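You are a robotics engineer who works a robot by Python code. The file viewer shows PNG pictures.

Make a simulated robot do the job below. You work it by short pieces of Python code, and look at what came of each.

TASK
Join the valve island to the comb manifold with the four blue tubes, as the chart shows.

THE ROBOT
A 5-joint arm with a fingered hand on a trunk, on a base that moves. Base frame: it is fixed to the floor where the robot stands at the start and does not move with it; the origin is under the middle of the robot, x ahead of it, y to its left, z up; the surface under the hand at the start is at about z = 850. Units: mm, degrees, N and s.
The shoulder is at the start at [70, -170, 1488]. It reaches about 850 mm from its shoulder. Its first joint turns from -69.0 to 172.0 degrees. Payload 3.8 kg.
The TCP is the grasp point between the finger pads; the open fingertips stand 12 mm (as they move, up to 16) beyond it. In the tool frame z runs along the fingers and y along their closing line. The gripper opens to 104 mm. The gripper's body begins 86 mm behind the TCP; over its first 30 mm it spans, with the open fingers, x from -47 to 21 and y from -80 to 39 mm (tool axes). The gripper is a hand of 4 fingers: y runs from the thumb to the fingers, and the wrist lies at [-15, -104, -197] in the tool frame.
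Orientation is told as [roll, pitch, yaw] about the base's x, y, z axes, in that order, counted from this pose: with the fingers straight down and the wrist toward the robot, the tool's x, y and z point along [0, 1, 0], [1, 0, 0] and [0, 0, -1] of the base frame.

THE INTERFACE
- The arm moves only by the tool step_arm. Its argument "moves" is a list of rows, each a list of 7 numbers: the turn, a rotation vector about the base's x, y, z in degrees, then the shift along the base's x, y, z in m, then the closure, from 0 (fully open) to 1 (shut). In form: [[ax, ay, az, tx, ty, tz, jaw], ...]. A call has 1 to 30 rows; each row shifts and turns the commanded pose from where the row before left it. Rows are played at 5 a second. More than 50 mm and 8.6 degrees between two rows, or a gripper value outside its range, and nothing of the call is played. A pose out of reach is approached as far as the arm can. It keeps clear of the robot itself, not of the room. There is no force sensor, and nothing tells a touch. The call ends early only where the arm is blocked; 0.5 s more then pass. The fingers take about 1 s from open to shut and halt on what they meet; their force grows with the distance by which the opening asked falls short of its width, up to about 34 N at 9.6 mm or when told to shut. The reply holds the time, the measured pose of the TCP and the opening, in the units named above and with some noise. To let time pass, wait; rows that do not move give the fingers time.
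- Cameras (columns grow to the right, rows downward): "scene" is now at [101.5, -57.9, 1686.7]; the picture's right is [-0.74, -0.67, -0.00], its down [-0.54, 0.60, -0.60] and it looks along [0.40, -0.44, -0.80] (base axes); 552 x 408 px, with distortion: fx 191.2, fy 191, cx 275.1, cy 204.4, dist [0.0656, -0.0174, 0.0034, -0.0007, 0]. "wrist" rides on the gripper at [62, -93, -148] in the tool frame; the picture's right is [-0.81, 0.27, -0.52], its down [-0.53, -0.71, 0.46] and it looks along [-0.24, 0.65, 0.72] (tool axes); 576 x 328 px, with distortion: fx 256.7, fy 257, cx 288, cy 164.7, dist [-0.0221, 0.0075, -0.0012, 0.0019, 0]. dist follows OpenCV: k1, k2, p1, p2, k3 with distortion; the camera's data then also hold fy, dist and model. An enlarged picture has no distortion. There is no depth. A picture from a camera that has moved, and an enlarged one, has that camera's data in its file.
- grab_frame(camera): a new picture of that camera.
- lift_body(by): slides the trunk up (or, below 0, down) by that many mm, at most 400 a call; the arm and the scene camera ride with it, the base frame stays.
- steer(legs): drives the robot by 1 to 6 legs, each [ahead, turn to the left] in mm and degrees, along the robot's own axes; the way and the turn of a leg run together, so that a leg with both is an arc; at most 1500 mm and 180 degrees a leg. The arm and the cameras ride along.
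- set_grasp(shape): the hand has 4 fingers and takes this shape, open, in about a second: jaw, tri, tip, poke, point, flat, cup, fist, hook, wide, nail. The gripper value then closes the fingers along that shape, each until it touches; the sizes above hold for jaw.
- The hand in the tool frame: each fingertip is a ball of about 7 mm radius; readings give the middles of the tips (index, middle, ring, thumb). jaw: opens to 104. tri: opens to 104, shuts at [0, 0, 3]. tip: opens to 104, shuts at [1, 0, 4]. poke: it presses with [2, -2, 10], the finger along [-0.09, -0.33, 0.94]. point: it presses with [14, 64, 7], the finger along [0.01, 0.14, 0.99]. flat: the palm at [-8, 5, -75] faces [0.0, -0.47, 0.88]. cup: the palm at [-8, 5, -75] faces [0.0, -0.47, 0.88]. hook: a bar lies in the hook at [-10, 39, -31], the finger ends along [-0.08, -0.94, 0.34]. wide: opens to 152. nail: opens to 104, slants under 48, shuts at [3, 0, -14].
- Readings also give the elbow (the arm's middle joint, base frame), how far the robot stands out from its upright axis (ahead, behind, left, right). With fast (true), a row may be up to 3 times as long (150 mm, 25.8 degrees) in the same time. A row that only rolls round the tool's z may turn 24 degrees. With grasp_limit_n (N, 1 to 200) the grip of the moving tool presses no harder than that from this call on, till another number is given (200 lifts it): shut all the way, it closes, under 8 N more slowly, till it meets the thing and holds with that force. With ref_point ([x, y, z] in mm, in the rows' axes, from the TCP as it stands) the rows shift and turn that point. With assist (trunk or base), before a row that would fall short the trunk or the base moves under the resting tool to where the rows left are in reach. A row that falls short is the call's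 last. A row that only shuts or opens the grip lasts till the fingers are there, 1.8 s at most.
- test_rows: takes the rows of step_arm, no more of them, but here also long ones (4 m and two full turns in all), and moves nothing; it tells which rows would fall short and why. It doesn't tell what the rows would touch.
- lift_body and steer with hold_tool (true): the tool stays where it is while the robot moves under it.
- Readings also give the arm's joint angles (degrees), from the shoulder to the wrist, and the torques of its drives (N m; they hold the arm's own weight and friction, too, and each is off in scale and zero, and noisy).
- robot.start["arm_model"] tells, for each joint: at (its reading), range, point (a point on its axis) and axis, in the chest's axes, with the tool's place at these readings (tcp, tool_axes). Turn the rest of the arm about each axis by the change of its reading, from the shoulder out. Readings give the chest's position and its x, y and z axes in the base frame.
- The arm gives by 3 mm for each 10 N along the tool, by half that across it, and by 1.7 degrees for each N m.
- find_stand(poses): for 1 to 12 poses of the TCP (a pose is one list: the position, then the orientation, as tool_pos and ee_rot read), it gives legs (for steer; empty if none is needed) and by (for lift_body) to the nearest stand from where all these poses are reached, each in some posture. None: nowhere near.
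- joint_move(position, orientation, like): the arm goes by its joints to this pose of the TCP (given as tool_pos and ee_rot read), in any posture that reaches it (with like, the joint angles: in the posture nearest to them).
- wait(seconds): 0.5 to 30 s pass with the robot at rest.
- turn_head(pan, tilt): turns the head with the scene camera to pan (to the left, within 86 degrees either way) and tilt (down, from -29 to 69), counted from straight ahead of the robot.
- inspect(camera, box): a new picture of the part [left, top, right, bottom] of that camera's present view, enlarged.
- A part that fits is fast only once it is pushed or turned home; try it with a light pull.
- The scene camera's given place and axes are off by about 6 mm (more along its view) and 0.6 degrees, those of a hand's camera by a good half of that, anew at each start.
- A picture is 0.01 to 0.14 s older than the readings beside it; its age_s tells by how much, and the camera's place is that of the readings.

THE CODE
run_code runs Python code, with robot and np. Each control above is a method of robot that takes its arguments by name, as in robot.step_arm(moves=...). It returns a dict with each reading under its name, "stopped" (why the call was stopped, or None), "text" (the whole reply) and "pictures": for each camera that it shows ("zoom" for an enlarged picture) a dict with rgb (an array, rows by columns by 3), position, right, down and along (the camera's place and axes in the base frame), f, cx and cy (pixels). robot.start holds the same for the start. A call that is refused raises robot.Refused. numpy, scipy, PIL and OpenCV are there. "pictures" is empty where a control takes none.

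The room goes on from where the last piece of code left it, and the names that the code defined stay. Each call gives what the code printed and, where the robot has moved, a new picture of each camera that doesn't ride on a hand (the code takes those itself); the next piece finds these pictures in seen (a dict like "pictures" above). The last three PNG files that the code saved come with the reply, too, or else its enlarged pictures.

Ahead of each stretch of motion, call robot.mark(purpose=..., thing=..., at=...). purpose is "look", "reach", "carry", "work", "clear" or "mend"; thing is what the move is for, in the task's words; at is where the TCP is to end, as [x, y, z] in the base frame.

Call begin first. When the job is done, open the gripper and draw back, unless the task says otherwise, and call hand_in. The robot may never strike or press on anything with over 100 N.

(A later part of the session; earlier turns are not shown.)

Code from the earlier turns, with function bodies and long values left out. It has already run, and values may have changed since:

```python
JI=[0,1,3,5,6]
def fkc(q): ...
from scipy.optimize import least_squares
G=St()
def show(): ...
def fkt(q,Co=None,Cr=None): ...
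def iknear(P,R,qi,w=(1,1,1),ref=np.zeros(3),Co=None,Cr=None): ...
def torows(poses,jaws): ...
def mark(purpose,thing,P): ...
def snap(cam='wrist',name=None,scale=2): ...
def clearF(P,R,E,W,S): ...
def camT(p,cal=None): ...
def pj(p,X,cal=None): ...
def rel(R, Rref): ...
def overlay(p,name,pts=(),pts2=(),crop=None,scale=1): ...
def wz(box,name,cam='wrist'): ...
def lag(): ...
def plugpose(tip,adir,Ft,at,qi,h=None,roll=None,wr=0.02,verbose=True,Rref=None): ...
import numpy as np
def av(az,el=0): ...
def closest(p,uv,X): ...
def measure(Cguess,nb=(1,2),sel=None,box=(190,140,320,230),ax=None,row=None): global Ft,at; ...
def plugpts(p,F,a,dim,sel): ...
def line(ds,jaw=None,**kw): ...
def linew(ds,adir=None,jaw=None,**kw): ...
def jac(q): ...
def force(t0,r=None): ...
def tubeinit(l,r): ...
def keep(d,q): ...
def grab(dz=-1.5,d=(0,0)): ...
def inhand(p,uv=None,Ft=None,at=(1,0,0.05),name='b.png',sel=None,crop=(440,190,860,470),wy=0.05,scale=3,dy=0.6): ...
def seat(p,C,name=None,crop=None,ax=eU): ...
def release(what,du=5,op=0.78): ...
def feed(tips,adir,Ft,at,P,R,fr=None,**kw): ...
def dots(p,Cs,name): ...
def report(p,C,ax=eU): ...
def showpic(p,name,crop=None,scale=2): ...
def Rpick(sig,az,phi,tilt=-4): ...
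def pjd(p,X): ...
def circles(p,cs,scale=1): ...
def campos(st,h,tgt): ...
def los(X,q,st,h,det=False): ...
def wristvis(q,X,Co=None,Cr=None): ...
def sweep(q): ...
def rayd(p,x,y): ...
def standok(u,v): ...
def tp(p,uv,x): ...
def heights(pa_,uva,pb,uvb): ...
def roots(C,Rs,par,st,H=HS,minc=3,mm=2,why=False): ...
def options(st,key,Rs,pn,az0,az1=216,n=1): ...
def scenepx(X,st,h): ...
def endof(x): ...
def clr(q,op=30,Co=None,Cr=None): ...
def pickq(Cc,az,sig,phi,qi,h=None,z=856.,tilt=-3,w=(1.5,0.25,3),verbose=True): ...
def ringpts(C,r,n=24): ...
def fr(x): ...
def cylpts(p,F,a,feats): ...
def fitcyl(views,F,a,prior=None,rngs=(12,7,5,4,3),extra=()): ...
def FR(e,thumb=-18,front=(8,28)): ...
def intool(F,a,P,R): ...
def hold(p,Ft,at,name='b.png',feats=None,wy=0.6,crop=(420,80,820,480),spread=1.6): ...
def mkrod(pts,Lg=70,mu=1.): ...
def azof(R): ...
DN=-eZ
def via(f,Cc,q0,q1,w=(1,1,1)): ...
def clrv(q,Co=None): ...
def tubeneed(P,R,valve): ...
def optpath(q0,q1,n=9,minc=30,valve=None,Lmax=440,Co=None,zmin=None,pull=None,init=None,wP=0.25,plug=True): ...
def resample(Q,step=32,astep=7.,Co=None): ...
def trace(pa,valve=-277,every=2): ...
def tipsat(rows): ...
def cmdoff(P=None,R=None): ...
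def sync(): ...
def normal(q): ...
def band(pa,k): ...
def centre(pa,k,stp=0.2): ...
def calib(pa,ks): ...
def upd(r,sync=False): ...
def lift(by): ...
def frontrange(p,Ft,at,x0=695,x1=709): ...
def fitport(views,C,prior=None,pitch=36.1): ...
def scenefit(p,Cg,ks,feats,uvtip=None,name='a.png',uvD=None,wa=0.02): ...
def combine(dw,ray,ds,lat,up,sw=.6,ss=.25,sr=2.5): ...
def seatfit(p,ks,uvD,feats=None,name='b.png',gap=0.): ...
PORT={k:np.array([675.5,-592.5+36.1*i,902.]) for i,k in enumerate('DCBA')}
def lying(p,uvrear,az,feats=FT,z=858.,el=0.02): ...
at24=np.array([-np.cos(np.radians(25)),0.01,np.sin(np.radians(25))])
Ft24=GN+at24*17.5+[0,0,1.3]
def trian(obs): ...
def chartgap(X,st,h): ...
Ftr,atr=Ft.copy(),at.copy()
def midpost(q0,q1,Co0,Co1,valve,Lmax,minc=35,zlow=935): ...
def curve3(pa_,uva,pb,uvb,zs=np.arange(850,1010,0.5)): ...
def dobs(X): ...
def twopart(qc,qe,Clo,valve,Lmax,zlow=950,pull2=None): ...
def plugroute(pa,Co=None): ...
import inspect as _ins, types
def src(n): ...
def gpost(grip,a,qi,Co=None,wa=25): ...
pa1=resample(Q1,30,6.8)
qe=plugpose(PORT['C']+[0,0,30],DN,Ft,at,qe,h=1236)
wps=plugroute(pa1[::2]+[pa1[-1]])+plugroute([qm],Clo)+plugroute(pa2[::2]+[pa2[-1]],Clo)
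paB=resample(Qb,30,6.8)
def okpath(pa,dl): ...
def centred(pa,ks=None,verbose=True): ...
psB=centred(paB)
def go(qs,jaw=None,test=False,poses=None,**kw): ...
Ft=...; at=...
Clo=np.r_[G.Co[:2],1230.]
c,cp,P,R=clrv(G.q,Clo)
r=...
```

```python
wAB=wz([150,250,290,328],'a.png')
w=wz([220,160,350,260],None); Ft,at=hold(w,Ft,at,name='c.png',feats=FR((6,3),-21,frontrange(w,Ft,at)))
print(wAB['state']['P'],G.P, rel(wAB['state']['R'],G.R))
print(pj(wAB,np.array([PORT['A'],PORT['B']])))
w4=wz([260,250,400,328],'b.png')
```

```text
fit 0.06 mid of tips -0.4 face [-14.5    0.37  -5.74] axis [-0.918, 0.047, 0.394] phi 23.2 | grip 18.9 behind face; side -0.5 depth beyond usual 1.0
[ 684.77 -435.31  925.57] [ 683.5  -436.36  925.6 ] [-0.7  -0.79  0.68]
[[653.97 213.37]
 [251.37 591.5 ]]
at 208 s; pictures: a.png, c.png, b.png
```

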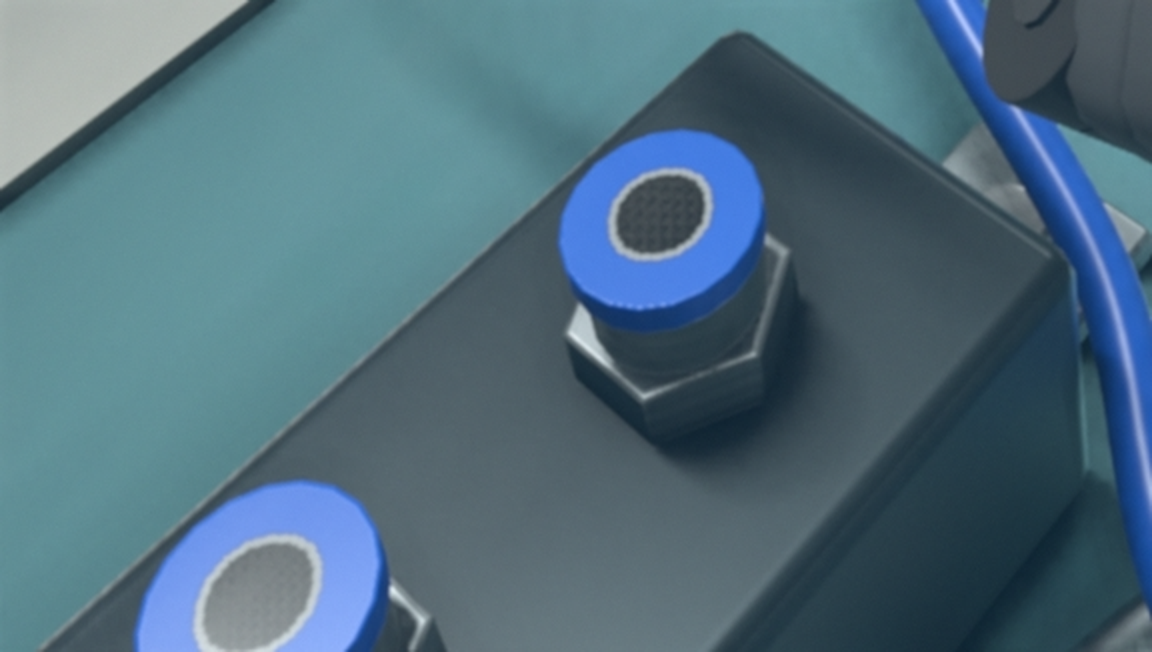

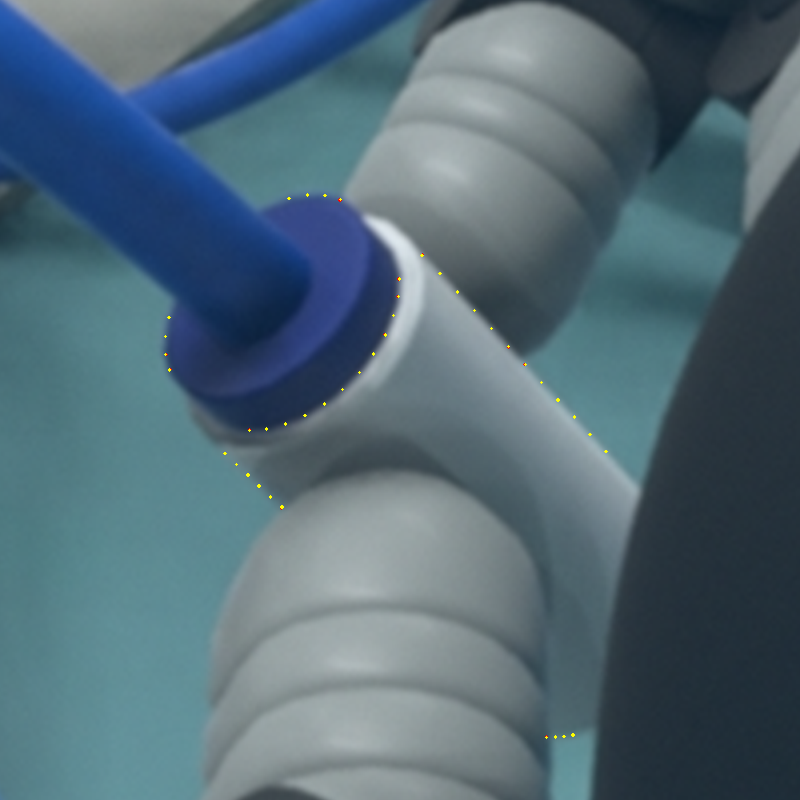

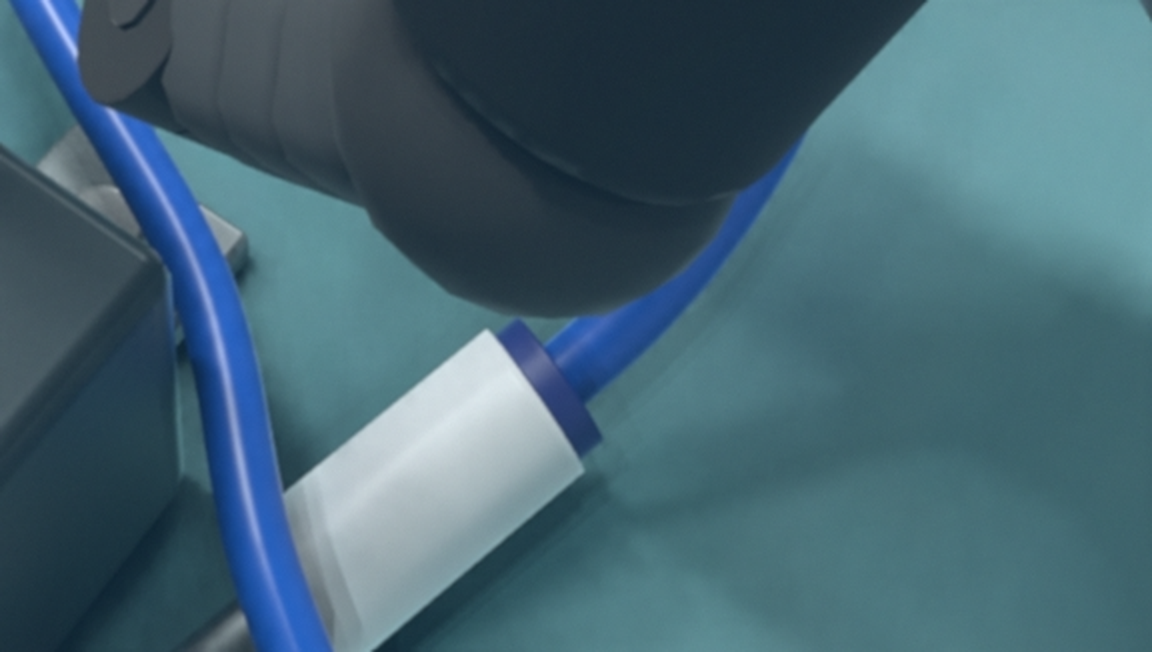

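```python
qc=iknear(G.P,G.R,G.q)[0]
qe=plugpose(PORT['C']+[0,0,17],DN,Ft,at,qe)
qv=gpost(np.array([674,-497,972.]),av(60,-77),(qc+qe)/2)
qv2=plugpose(PORT['C']+[0,5,30],av(60,-88),Ft,at,qe)
pa2=resample(np.array([qc,qv,qv2,qe]),26,6.5); trace(pa2,-204.5,1)
print([clrv(q)[1].min().round(0) for q in pa2])
ps2=centred(pa2)
```

```text
q [-43.6  83.   56.1  87.  127.7] miss 0.0 rel [  2.7  66.8 147.7] clear [14.8 20.   7. ]
q [-44.   85.6  55.7  88.9 126.1] miss 0.0 rel [  1.8  65.  144.3] clear [19. 20.  7.]
[ 690. -441.  940.] az 52 el -59 [-34.  83.  57.  61. 112.] W [ 861. -514. 1040.] [28. 26.  1.] 338
[ 685. -451.  948.] az 54 el -62 [-34.  84.  56.  65. 114.] W [ 862. -512. 1045.] [36. 26.  1.] 349
[ 680. -465.  958.] az 57 el -67 [-36.  85.  56.  70. 118.] W [ 864. -510. 1050.] [45. 28.  7.] 363
[ 676. -480.  966.] az 59 el -72 [-37.  86.  55.  75. 121.] W [ 866. -509. 1054.] [51. 11.  3.] 377
[ 674. -497.  972.] az 60 el -77 [-38.  87.  55.  79. 124.] W [ 868. -510. 1054.] [49. 11.  3.] 391
[ 674. -518.  973.] az 60 el -82 [-41.  87.  55.  84. 125.] W [ 870. -516. 1049.] [41. 20.  7.] 407
[ 675. -540.  969.] az 60 el -86 [-43.  86.  55.  87. 126.] W [ 874. -525. 1038.] [26. 20.  7.] 422
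[ 677. -557.  962.] az 60 el -89 [-44.  85.  56.  89. 126.] W [ 877. -537. 1025.] [17. 28.  7.] 433
[ 677. -558.  954.] az 53 el -90 [-44.  83.  56.  88. 127.] W [ 878. -546. 1015.] [15. 20.  7.] 431
[ 677. -556.  951.] az 56 el -90 [-44.  83.  56.  87. 128.] W [ 878. -547. 1012.] [15. 20.  7.] 429
[ 677. -556.  951.] az 56 el -90 [-44.  83.  56.  87. 128.] W [ 878. -547. 1012.] [15. 20.  7.] 429
[np.float64(25.0), np.float64(29.0), np.float64(25.0), np.float64(25.0), np.float64(29.0), np.float64(30.0), np.float64(26.0), np.float64(18.0), np.float64(10.0), np.float64(8.0)]
band centres [ 0.55  0.05  0.2  -0.2 ] widths [2.  1.1 1.2 1.7]
at 208 s; pictures: scene
```

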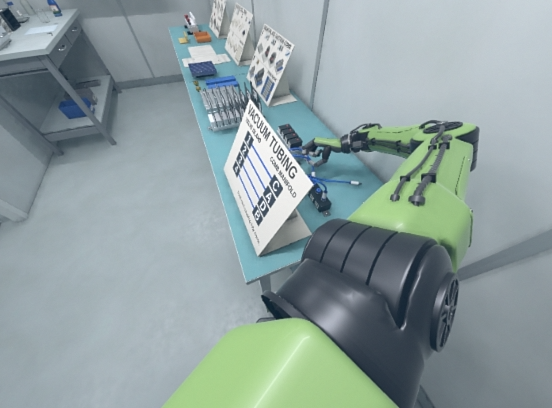

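```python
mark('carry','free end of the tube from valve 1',ps2[-1][0])
r=go(pa2,poses=ps2,grasp_limit_n=12)
w=wz([220,160,350,260],None); Ft,at=hold(w,Ft,at,name='c.png',feats=FR((6,3),-21,frontrange(w,Ft,at)))
c=scenepx(PORT['C']+[0,0,15],G.st,G.hfix); print(c)
s80=wz([int(c[0])-23,int(c[1])-17,int(c[0])+23,int(c[1])+17],'b.png','scene'); p3=snap('wrist','a.png'); lag()
```

```text
trunk now 1228.4 was 1230.0
t 210.7 stopped None | TCP [ 666.4 -560.3  943.8] cmd [ 665.9 -562.7  944.1] rot err [-0.2  -0.48 -0.44] | open 8.5 
 q [-43.5  83.2  55.7  86.8 128.1] tq [ 2.65 16.22 -1.77  0.4  -0.07] stand [  349.8 -1037.4   116.1] h 1227.4 
 tips [[3.0, 9.8, -13.8], [-8.9, -2.1, -57.9], [-24.8, -3.8, -65.3], [2.0, -13.3, -15.2]]
fit 0.16 mid of tips -1.2 face [-14.07  -0.54  -5.67] axis [-0.919, 0.005, 0.394] phi 23.2 | grip 18.5 behind face; side -0.6 depth beyond usual 1.2
[320. 186.]
actual-cmd [ 1.28  2.63 -1.1 ] tip heights [950.7 951.6]
at 211 s; pictures: scene, c.png, b.png, a.png
```

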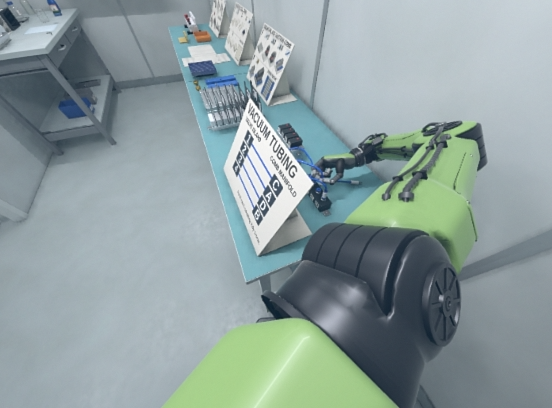

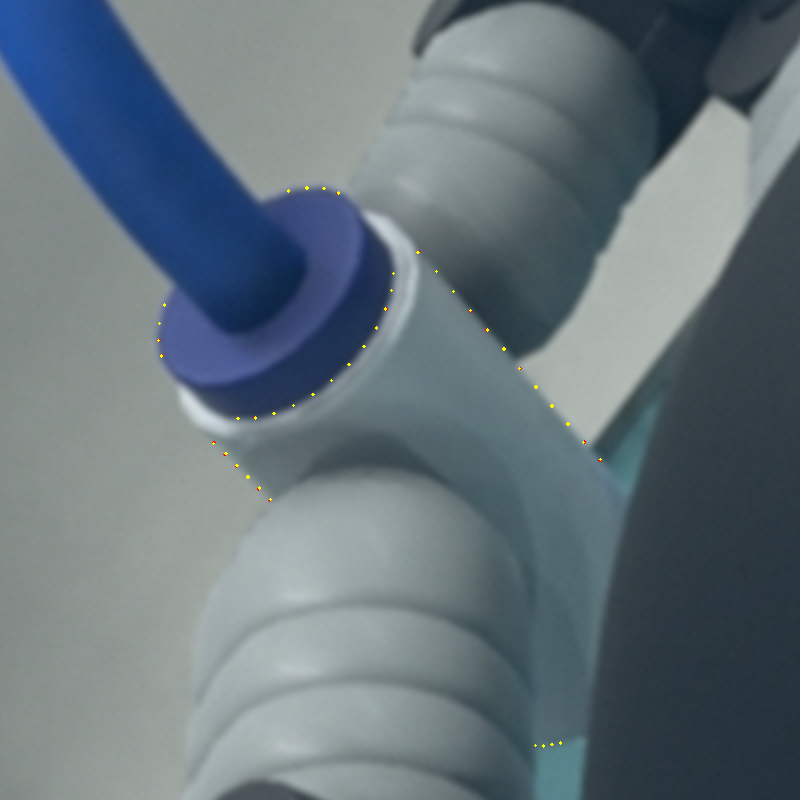

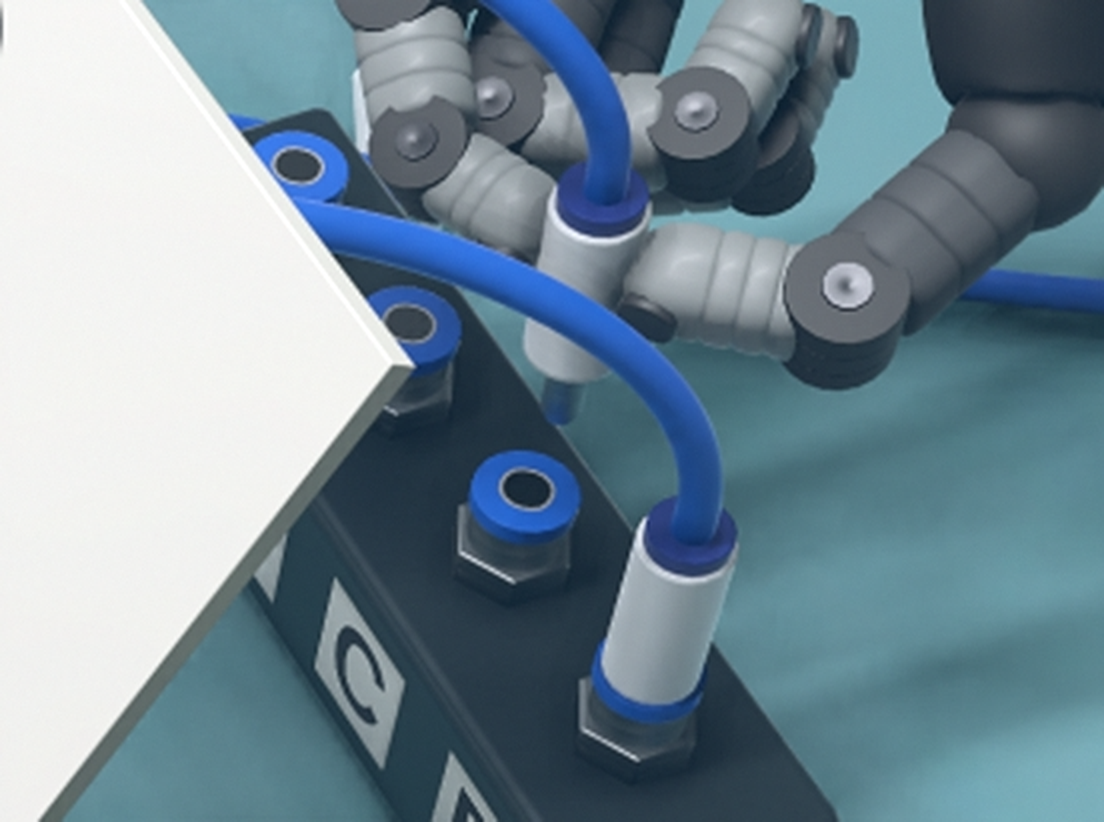

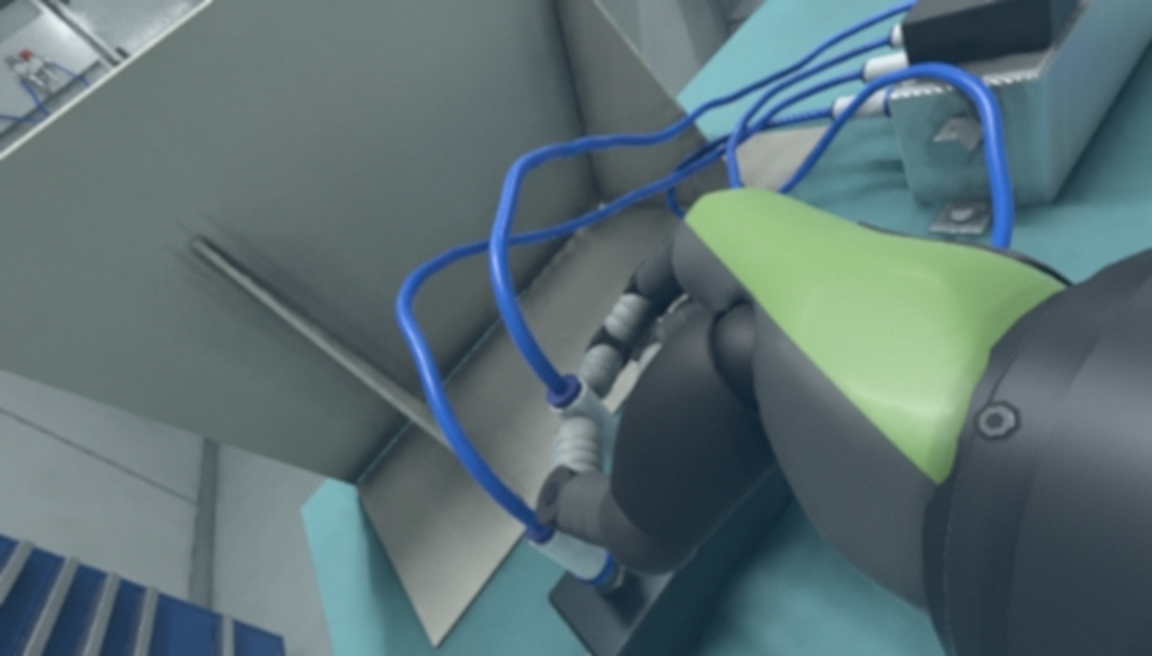

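```python
print([l for l in r['text'].split('\n') if 'trunk' in l or 'chest p' in l])
G.hfix=1230.; G.Co[2]=1230.
FE=[('s',7,-25,-22,1,3),('s',7,-25,-18,-1,5),('s',7,-7,-2,-1,4),('c',7,0,-60,30,8),('c',6,-28,-60,60,8),('c',6,-31,100,130,3),('c',6,-31,230,260,3),('s',3,7,12,1,4),('s',3,7,12,-1,4)]
ds,lat,up,Cs=scenefit(s80,None,[(0,'free'),(2,[('c',4.3,0,0,330,12)])],FE,uvtip=(558,413),uvD=(527,488))
wD=wz([245,245,335,305],'b.png'); print(pj(wD,np.array([PORT['D'],PORT['D']+[0,0,28],PORT['D']+[0,0,31]])))
```

```text
['trunk travel left (down, up): [-683.0, 257.0]', 'chest position: [-92.9, -1090.8, 1228.4]']
scene: port [ 671.8 -556.   904. ] 0.21 | plug fit 0.2 axis [0.035, -0.027, -0.999] | tip-port across 1.25 up 12.21 lat [ 0.76 -0.65  0.  ] up [0.48 0.56 0.68]
[[620.87 384.12]
 [384.34 213.26]
 [356.52 193.17]]
at 211 s; pictures: a.png, b.png
```

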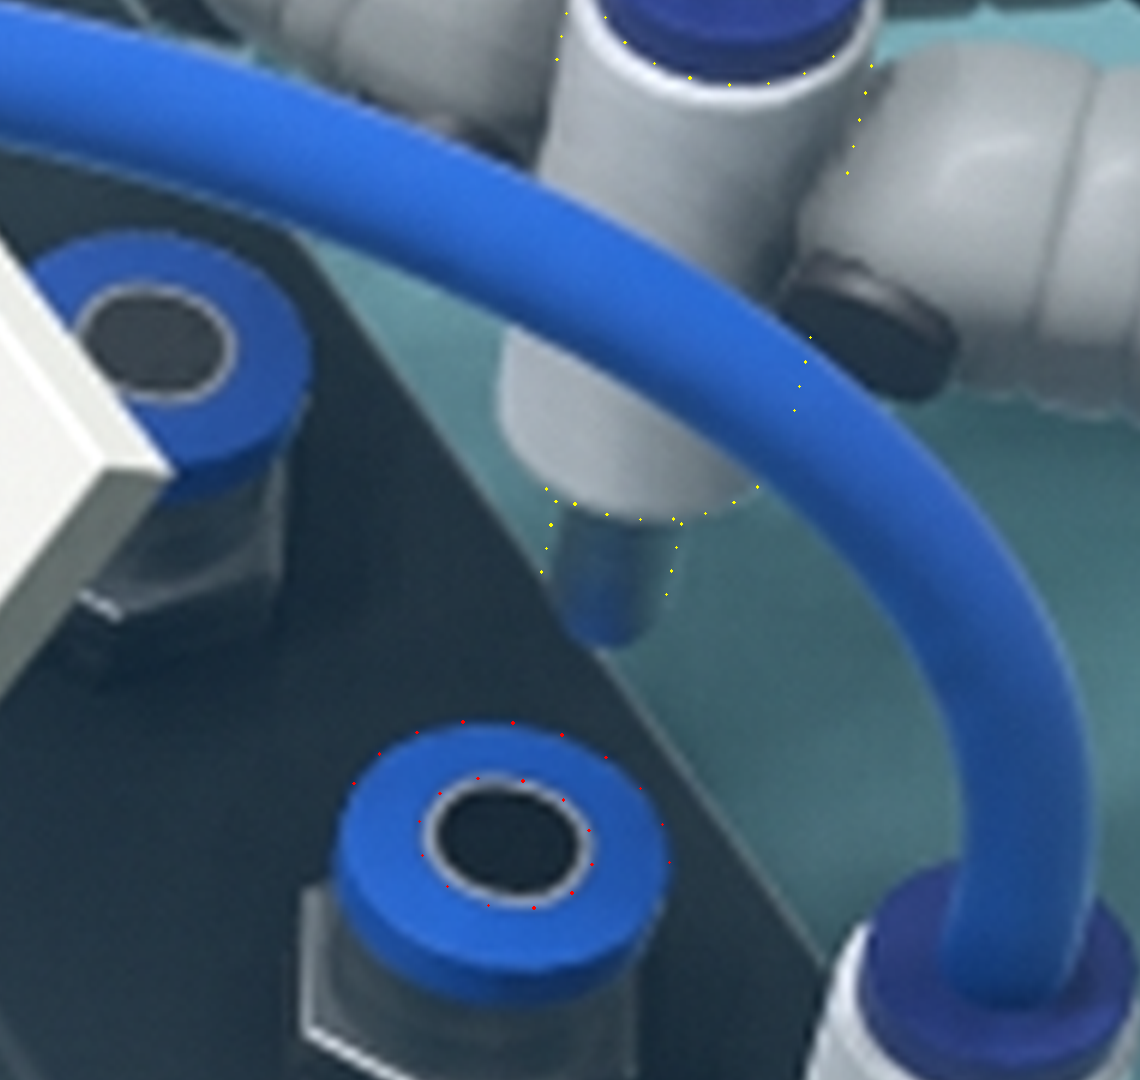

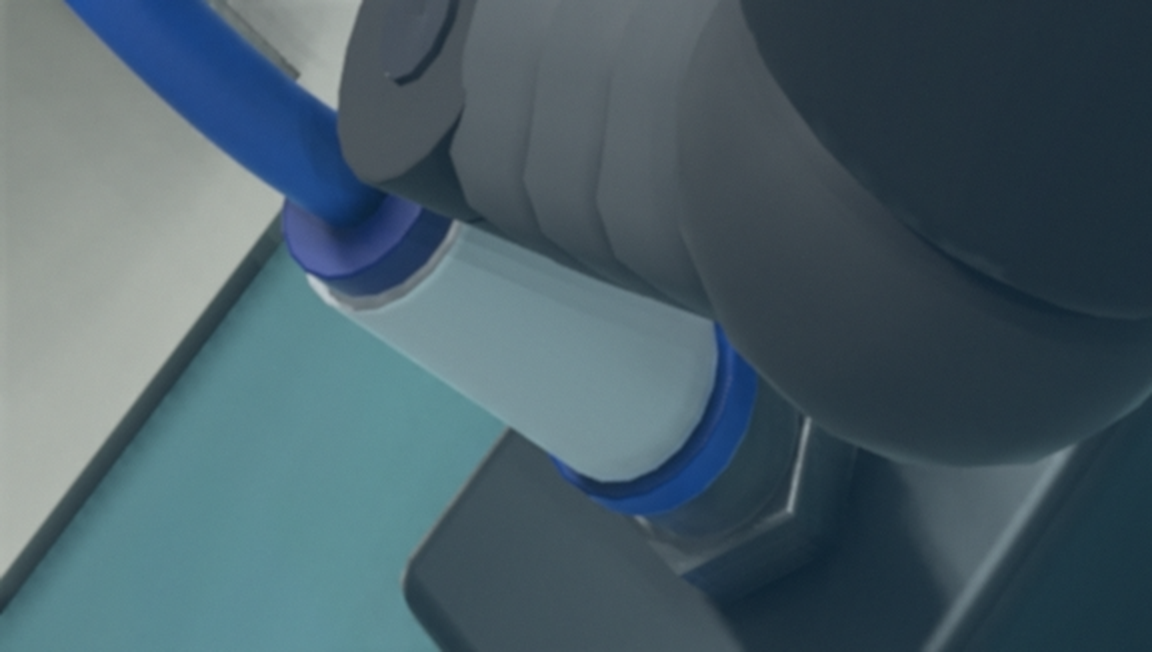

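```python
FD=[('s',7,-25,-2,1,10),('c',7,0,-70,60,12),('c',6,-28,-60,60,10),('c',6,-31,-60,60,8),('c',6,-31,90,120,3)]
F0=closest(wD,(628,400),PORT['D'])
for sg in (1,-1):
    FD[0]=('s',7,-25,-2,sg,10); uv=pj(wD,cylpts(wD,F0,DN,FD[:1])[0]); print(sg,uv[[0,-1]].round(0).tolist())
    if uv[0,1]>280: break
for sg in (1,-1):
    uv=pj(wD,cylpts(wD,F0,DN,[('c',6,-31,sg*90,sg*120,3)])[0]); print(sg,uv.round(0).tolist())
    if uv[:,0].max()<320: FD[-1]=('c',6,-31,sg*90,sg*120,3)
o,_=camT(wD); rayD=(F0-o)/np.linalg.norm(F0-o)
F,a,e,ov,md=fitcyl([(wD,FD)],F0,DN,prior=lambda F,a,e:np.r_[((F-PORT['D'])@rayD)/3,np.cross(a,DN)/.02],rngs=(14,8,5,4))
overlay(wD,'a.png',*ov[0],crop=(250,150,850,560),scale=2)
P,R=wD['state']['P'],wD['state']['R']; tip=P+R@(Ft+at*13.5); dw=tip-(F+[0,36.1,0])
print('D',F.round(2),a.round(3),md,'ray',rayD.round(2),'tip',tip.round(2),'axis',(R@at).round(3),'dw',dw.round(2))
d=combine(dw,rayD,ds,lat,up); print('by commanded pose',(G.P+G.R@(Ft+at*13.5)-PORT['C']).round(2))
```

```text
1 [[359.0, 352.0], [560.0, 486.0]]
1 [[308.0, 297.0], [296.0, 283.0], [289.0, 264.0]]
-1 [[418.0, 125.0], [402.0, 119.0], [383.0, 118.0]]
D [ 676.01 -592.4   900.88] [ 0.04 -0.01 -1.  ] 0.9383863356596134 ray [-0.63 -0.09 -0.77] tip [ 677.36 -555.79  918.9 ] axis [ 0.03 -0.04 -1.  ] dw [ 1.35  0.51 18.02]
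offset [ 1.34 -0.17 17.36] residuals [-0.8  0.9  0.2 -0.5  0.2]
by commanded pose [ 0.34 -1.91 17.93]
at 211 s; pictures: a.png
```

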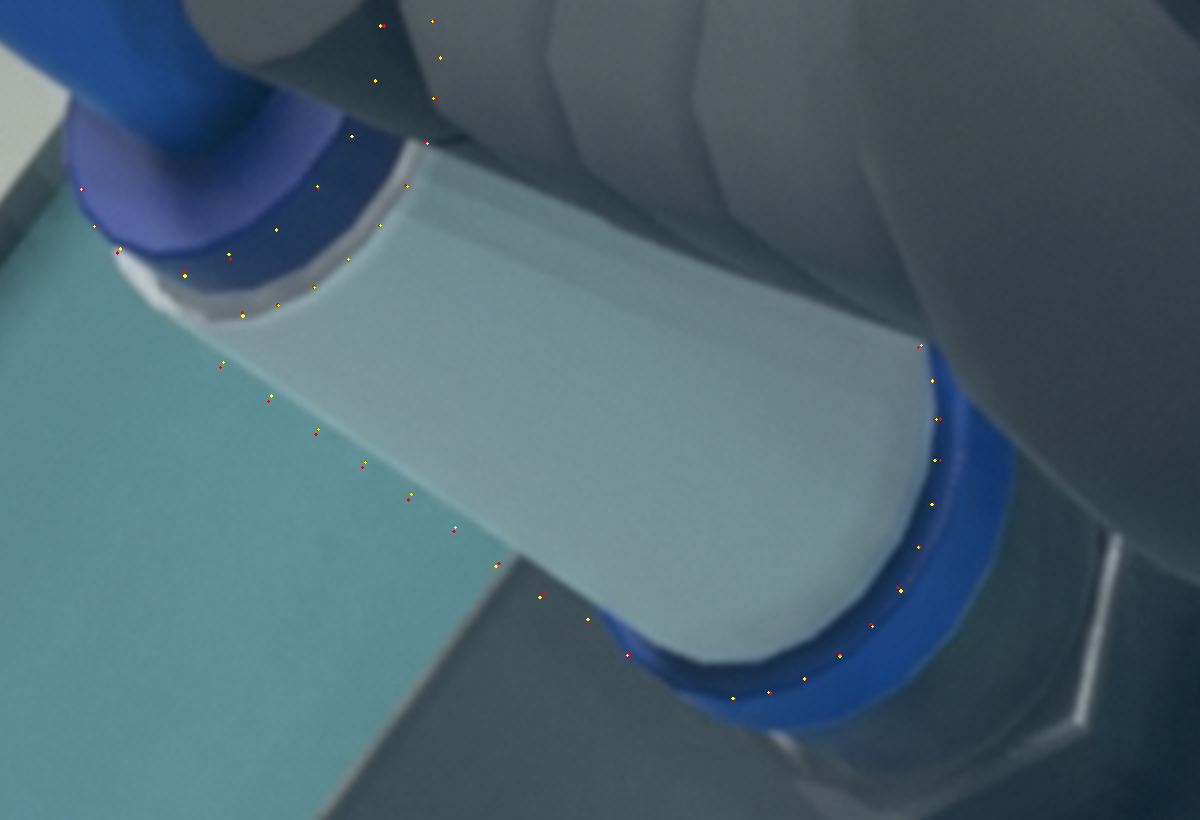

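```python
F0=closest(wD,pj(wD,F)+[2,-17],F)
FD=[('s',7,-25,-2,1,10),('c',7,0,-70,60,12),('c',6,-28,-60,60,10),('c',6,-31,-30,60,8),('c',6,-31,90,120,3)]
F,a,e,ov,md=fitcyl([(wD,FD)],F0,DN,prior=lambda F,a,e:np.r_[((F-PORT['D'])@rayD)/3,np.cross(a,DN)/.01],rngs=(7,5,4,3))
overlay(wD,'a.png',*ov[0],crop=(250,150,850,560),scale=2)
dw=tip-(F+[0,36.1,0])
print('D',F.round(2),a.round(3),md,'dw',dw.round(2))
d=combine(dw,rayD,ds,lat,up)
```

```text
D [ 677.82 -591.29  904.97] [-0.03 -0.   -1.  ] 0.30357829707270734 dw [-0.46 -0.6  13.93]
offset [ 1.7   0.01 16.78] residuals [ 0.4 -0.3 -1.4  0.1 -0.2]
at 211 s; pictures: a.png
```

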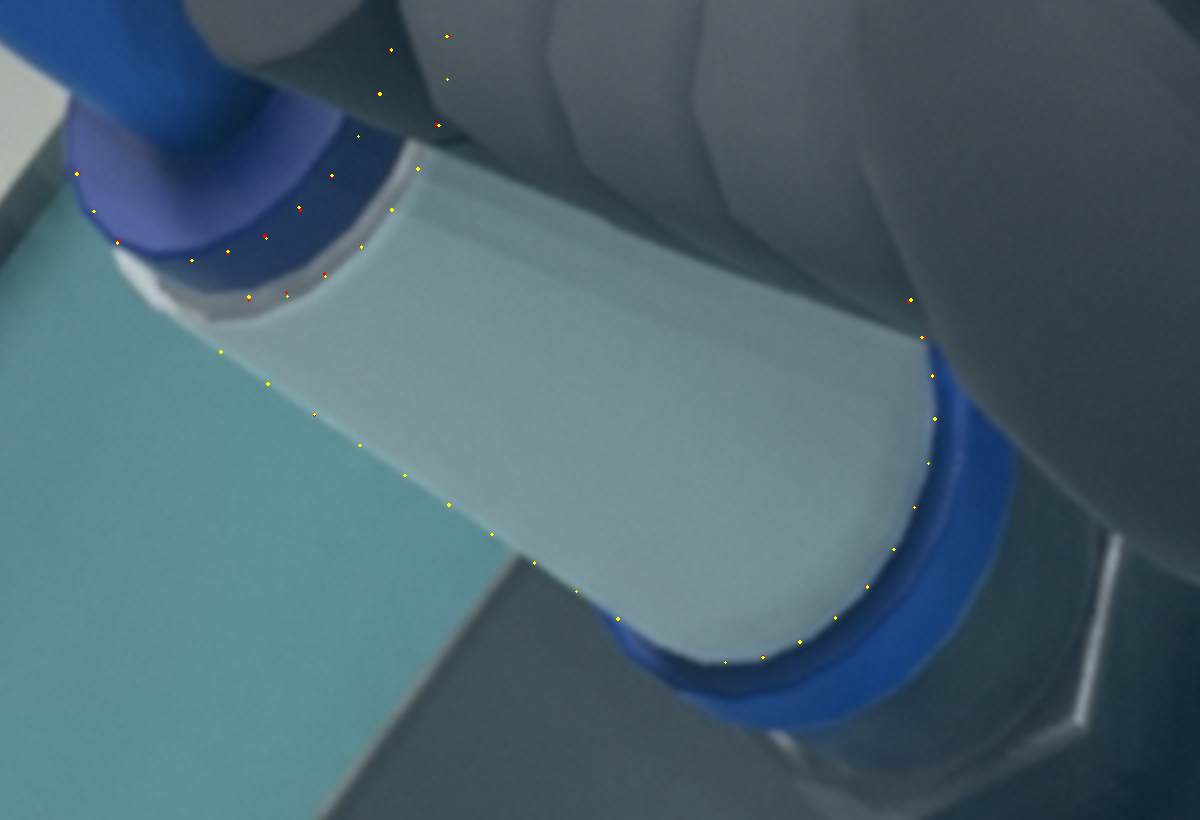

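```python
def feed2(offs,a_now=None,fr=None,adir=None,test=False,**kw):
    """shift the stem tip by the listed cumulative offsets; the axis, now a_now, is brought to adir by the shares fr"""
    adir=DN if adir is None else adir
    q=iknear(G.P,G.R,G.q)[0]; Pm,Rm=fkt(q)[:2]; dP=G.P-Pm; dR=G.R@Rm.T
    a0=np.array(adir if a_now is None else a_now,float); a0/=np.linalg.norm(a0); atc=Rm.T@a0; tt=Ft+at*13.5; Fc=tt-atc*13.5; t0=Pm+Rm@tt; qs=[]
    for i,o in enumerate(offs):
        f=1 if fr is None or i>=len(fr) else fr[i]
        q=plugpose(t0+np.array(o,float),a0+(adir-a0)*f,Fc,atc,q,verbose=False); qs.append(q)
    return go(qs,poses=[(fkt(q)[0]+dP,dR@fkt(q)[1]) for q in qs],test=test,**kw)
mark('carry','free end of the tube from valve 1',G.P+[-1.5,0,-14])
r=feed2([(-0.7,0.05,-4),(-1.3,0.1,-9),(-1.5,0.1,-12.5),(-1.5,0.1,-14)],a_now=(0.032,-0.033,-1),fr=[.4,.8,1],grasp_limit_n=12)
G.hfix=1230.; G.Co[2]=1230.
w=wz([220,160,350,260],None); Ft,at=hold(w,Ft,at,name='c.png',feats=FR((6,3),-21,frontrange(w,Ft,at)))
s81=wz([297,169,343,203],'b.png','scene'); wD=wz([245,235,335,295],'a.png'); lag(); T0=np.array(G.r['joint torques'])[JI]
```

```text
NOT RUN would fall short: row 3 (row 3: the arm can't take that pose from this posture; short by 5.0 mm and 1.0 degrees; no clear posture reaches the last pose from here; with assist the robot looks for a place from which the rows are in reach)
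fingertips at the last pose, as now bent (base frame): [[398.0, -770.0, 938.0], [444.0, -778.0, 942.0], [457.0, -780.0, 930.0], [401.0, -794.0, 938.0]]
fit 0.16 mid of tips -1.2 face [-14.08  -0.54  -5.69] axis [-0.919, 0.005, 0.394] phi 23.2 | grip 18.5 behind face; side -0.6 depth beyond usual 1.2
actual-cmd [ 1.28  2.63 -1.1 ] tip heights [950.7 951.6]
at 211 s; pictures: scene, c.png, b.png, a.png
```

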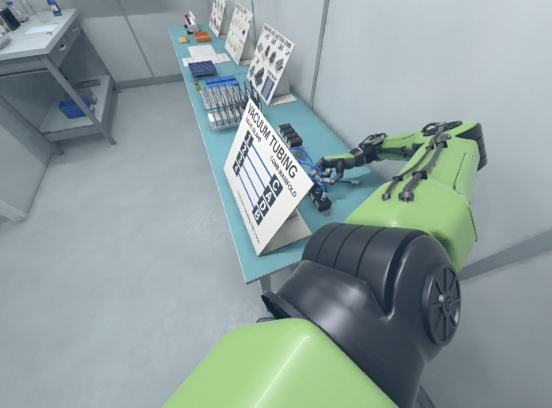

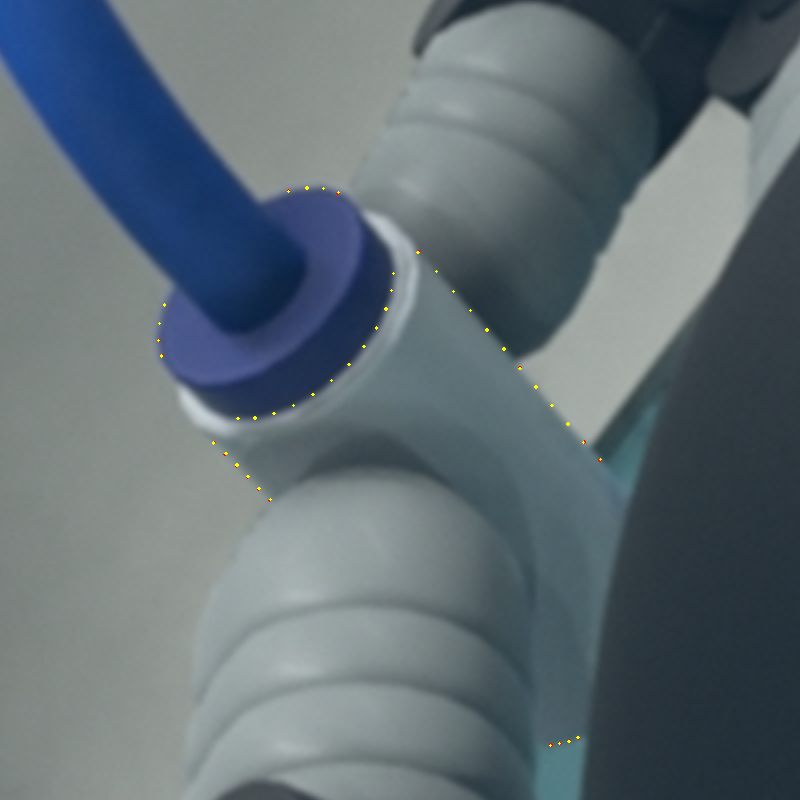

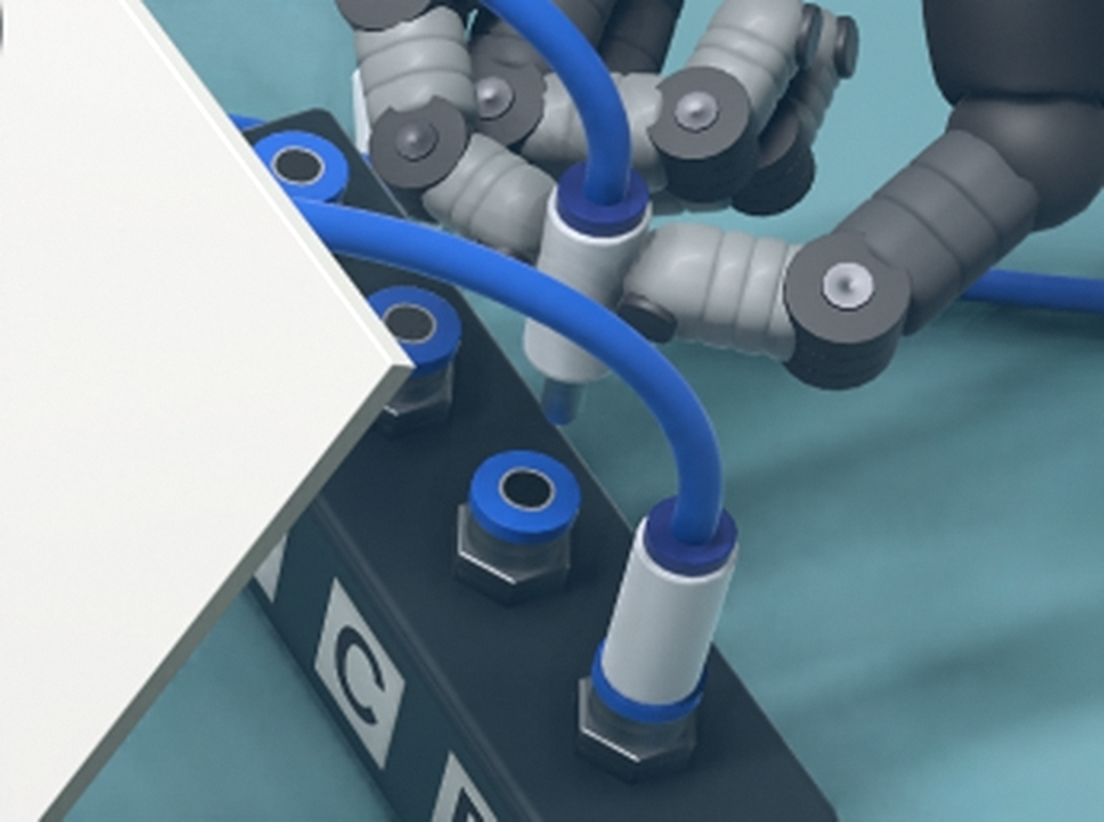

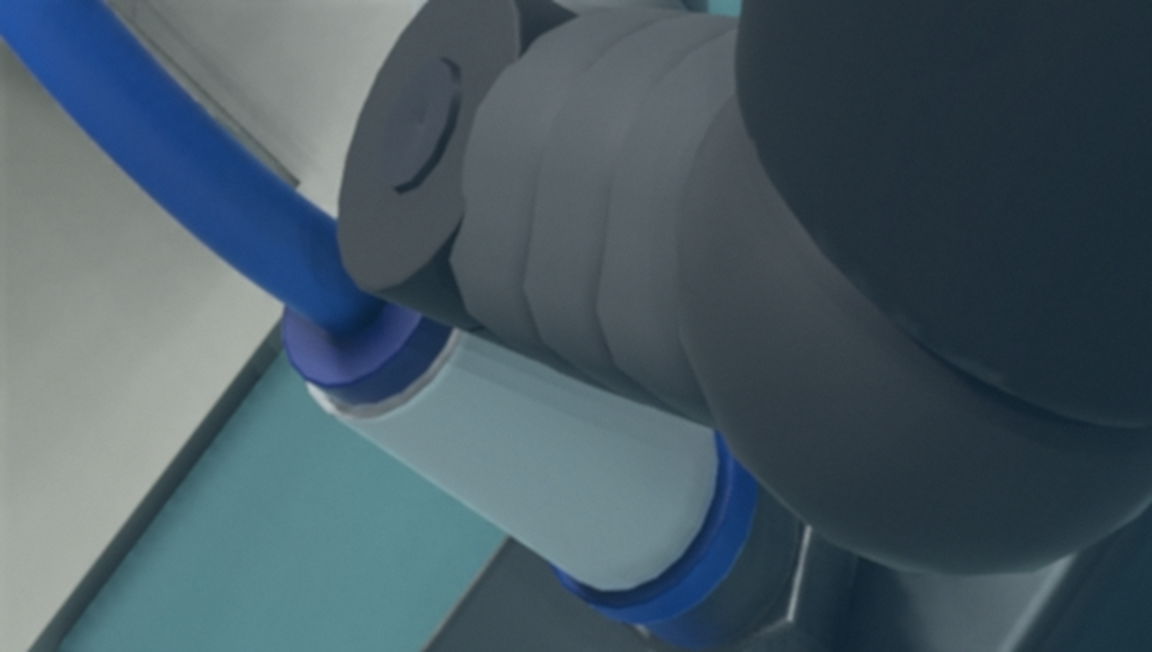

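```python
def feedq(offs,a_now=None,fr=None,adir=None):
    adir=DN if adir is None else adir
    q=iknear(G.P,G.R,G.q)[0]; Pm,Rm=fkt(q)[:2]
    a0=np.array(adir if a_now is None else a_now,float); a0/=np.linalg.norm(a0); atc=Rm.T@a0; tt=Ft+at*13.5; Fc=tt-atc*13.5; t0=Pm+Rm@tt; qs=[]
    for i,o in enumerate(offs):
        f=1 if fr is None or i>=len(fr) else fr[i]
        q=plugpose(t0+np.array(o,float),a0+(adir-a0)*f,Fc,atc,q,verbose=False); qs.append(q)
    return qs
q=iknear(G.P,G.R,G.q)[0]; print(q,G.q,G.P-fkt(q)[0],rel(G.R,fkt(q)[1]), sync())
qs=feedq([(-0.7,0.05,-4),(-1.3,0.1,-9),(-1.5,0.1,-12.5),(-1.5,0.1,-14),(-1.5,0.1,-20),(-1.5,0.1,-26),(-1.5,0.1,-32),(-1.5,0.1,-38)],a_now=(0.032,-0.033,-1),fr=[.4,.8,1])
print(np.array(qs).round(1)); print(normal(qs[0]))
ps=centred(qs,ks=range(len(qs)))
```

```text
[-52.91  90.01  32.19 110.   157.01] [-43.5  83.2  55.7  86.8 128.1] [ 210.82 -341.96  528.92] [ -2.42 -12.55 -32.2 ] [ 0.27 -0.04  0.26]
[[-52.4  88.   32.2 109.1 156.3]
 [-51.9  85.8  32.3 108.  155.6]
 [-51.6  84.3  32.4 107.2 155.2]
 [-51.6  83.9  32.4 106.9 155.2]
 [-51.3  82.3  32.5 105.5 155.4]
 [-51.1  80.7  32.5 104.1 155.4]
 [-50.8  79.1  32.6 102.6 155.5]
 [-50.6  77.5  32.6 101.2 155.4]]
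[-0.1   0.48 -0.64 -0.19  0.42  0.37]
no band at row 0
at 211 s; pictures: scene
```

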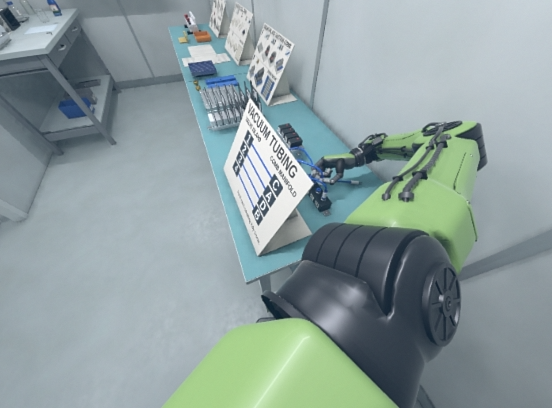

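```python
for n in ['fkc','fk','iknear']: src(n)
print(G.Co,G.Cr,fkt(G.q)[0],G.P)
```

```text
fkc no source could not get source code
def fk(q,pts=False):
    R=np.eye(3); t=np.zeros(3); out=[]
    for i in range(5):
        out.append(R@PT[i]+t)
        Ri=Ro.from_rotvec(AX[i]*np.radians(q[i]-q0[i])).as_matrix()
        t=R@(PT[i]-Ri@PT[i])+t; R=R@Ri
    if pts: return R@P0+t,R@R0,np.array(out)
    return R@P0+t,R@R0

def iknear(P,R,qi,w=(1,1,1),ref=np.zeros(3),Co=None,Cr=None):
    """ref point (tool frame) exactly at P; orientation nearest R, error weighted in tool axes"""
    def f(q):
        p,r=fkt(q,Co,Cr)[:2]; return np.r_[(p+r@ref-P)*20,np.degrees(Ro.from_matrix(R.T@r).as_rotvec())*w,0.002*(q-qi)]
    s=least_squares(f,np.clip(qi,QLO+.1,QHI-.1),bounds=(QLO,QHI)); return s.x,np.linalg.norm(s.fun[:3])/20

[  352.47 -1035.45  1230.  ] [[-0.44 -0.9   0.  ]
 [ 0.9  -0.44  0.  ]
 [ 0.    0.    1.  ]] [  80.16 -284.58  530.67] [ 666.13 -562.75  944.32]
at 211 s; pictures: none, as the robot has not moved
```

```python
import dis
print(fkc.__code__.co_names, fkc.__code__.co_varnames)
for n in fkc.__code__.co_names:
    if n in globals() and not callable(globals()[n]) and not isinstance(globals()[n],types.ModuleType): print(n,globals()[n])
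dis.dis(fkc)
print(robot.start['arm_model'])
```

```text
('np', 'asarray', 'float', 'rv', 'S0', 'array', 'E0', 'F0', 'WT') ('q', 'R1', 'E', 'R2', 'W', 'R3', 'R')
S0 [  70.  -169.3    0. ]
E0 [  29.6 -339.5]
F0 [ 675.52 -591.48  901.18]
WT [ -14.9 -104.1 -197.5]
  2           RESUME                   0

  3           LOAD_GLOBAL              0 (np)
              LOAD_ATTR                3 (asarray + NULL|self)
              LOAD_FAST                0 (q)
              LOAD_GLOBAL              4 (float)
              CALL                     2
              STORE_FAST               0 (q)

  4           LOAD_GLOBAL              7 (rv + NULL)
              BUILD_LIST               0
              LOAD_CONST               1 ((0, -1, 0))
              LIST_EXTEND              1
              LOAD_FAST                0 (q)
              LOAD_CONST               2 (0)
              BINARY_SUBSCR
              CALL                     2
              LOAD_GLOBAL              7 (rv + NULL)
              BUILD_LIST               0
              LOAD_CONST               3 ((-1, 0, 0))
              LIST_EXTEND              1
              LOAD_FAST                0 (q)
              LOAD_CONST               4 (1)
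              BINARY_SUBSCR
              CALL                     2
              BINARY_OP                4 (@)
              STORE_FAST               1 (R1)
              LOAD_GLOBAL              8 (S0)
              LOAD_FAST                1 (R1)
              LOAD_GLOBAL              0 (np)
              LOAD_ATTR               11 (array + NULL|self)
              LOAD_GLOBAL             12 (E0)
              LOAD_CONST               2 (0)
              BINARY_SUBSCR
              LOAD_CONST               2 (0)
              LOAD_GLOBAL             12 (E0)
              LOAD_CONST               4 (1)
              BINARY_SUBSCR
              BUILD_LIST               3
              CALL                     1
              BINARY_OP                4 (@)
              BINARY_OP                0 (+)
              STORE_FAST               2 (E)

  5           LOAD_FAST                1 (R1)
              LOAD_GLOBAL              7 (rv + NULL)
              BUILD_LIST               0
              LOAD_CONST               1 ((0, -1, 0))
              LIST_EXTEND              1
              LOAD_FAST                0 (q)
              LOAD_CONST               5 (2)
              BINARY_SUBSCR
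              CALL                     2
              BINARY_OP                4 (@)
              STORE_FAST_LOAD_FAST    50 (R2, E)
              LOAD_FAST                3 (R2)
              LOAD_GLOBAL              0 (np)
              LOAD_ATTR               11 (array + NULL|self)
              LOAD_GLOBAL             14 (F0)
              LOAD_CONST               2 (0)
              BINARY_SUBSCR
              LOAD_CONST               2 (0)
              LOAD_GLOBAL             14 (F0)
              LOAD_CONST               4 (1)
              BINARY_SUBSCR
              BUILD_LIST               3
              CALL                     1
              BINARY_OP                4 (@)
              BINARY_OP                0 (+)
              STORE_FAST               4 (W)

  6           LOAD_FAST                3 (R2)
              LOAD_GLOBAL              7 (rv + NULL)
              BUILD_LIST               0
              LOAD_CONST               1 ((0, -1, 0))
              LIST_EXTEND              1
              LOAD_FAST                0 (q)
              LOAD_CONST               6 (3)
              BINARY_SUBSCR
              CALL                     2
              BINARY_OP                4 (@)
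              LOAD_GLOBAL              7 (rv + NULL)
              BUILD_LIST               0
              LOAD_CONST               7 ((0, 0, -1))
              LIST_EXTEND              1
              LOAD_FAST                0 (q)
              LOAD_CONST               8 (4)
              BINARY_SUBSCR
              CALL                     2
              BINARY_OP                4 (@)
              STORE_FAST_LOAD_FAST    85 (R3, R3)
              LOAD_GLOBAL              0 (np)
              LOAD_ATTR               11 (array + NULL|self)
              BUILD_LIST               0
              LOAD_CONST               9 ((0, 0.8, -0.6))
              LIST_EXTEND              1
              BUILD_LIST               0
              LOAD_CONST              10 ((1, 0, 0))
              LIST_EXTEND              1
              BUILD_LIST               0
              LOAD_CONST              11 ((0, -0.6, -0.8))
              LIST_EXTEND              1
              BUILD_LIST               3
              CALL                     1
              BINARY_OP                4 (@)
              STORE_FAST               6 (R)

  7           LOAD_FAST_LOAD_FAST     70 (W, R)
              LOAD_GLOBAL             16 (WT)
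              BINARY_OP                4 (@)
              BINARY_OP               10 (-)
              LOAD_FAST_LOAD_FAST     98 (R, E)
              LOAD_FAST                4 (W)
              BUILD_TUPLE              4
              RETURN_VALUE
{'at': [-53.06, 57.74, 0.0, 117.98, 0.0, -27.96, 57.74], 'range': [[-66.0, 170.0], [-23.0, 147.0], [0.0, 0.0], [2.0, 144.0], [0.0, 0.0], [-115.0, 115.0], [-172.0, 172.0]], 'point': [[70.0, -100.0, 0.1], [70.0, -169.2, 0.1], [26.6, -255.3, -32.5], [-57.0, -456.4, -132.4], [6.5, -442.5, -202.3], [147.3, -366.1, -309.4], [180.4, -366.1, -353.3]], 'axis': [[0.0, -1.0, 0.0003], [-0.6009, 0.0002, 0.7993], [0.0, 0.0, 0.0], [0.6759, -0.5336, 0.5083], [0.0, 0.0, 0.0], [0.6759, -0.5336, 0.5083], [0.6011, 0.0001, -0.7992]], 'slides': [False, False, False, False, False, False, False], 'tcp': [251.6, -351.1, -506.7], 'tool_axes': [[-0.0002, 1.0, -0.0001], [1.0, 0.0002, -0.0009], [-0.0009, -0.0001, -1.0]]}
at 211 s; pictures: none, as the robot has not moved
```

```python
Chi=np.r_[G.Co[:2],1403.]
def _res(x):
    global F0; F0=x
    return np.concatenate([ (lambda PR:PR[0]+PR[1]@(Ft24-at24*15))(fkt(q_,Chi))-w_[0] for q_,w_ in zip(pa1[::2],wps)])
s_=least_squares(_res,[0,-250.]); print(s_.x,np.abs(s_.fun).max()); F0=s_.x.copy()
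def _mk(S0=S0.copy(),E0=E0.copy(),F0=F0.copy(),WT=WT.copy(),rv=rv):
    M=np.array([(0,0.8,-0.6),(1,0,0),(0,-0.6,-0.8)])
    def fkc(q):
        q=np.asarray(q,float); R1=rv([0,-1,0],q[0])@rv([-1,0,0],q[1]); E=S0+R1@np.array([E0[0],0,E0[1]])
        R2=R1@rv([0,-1,0],q[2]); W=E+R2@np.array([F0[0],0,F0[1]]); R=R2@rv([0,-1,0],q[3])@rv([0,0,-1],q[4])@M
        return W-R@WT,R,E,W
    return fkc
old=fkc(G.q); fkc=_mk(); print([np.abs(a-b).max() for a,b in zip(old,fkc(G.q))])
print(fkt(G.q)[0],G.P)
# which short global names do the helpers rely on?
used=set()
for k,v in list(globals().items()):
    if isinstance(v,types.FunctionType) and v.__globals__ is globals():
        st_=[v.__code__]
        while st_:
            c_=st_.pop(); st_+= [x for x in c_.co_consts if isinstance(x,types.CodeType)]
            for ins in dis.get_instructions(c_):
                if ins.opname=='LOAD_GLOBAL' and ins.argval in globals() and not callable(globals()[ins.argval]) and not isinstance(globals()[ins.argval],types.ModuleType): used.add(ins.argval)
print(sorted(used))
```

```text
[ -29.7 -283.4] 6.252776074688882e-12
[np.float64(0.0), np.float64(0.0), np.float64(0.0), np.float64(0.0)]
[ 668.07 -559.61  944.13] [ 666.13 -562.75  944.32]
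['A', 'ARCH', 'AS', 'AX', 'AZ4', 'BHI', 'BLO', 'CAL', 'CD', 'CK', 'CK2', 'Chi', 'DIM', 'DN', 'DT', 'E0', 'ENDS', 'F0', 'Ft', 'Ft24', 'G', 'GN', 'HP', 'HPF', 'HR', 'HRF', 'HS4', 'HV', 'HVR', 'HZ', 'HZ2', 'JI', 'LF', 'LU', 'MP_', 'MR_', 'OBS', 'P0', 'PH2', 'PL2', 'PLG', 'PORT', 'PT', 'PTS', 'QHI', 'QLO', 'R0', 'R0_', 'RH', 'RTB', 'RV4', 'S0', 'SELH', 'TOOLOBS', 'U', 'V', 'WT', 'Wq', 'Z', 'Z6', 'at', 'at24', 'eU', 'eV', 'eZ', 'hole', 'o', 'oS', 'pa1', 'q0', 'rim', 'ring', 'robot', 'tr', 'w64d', 'wps']
at 211 s; pictures: none, as the robot has not moved
```

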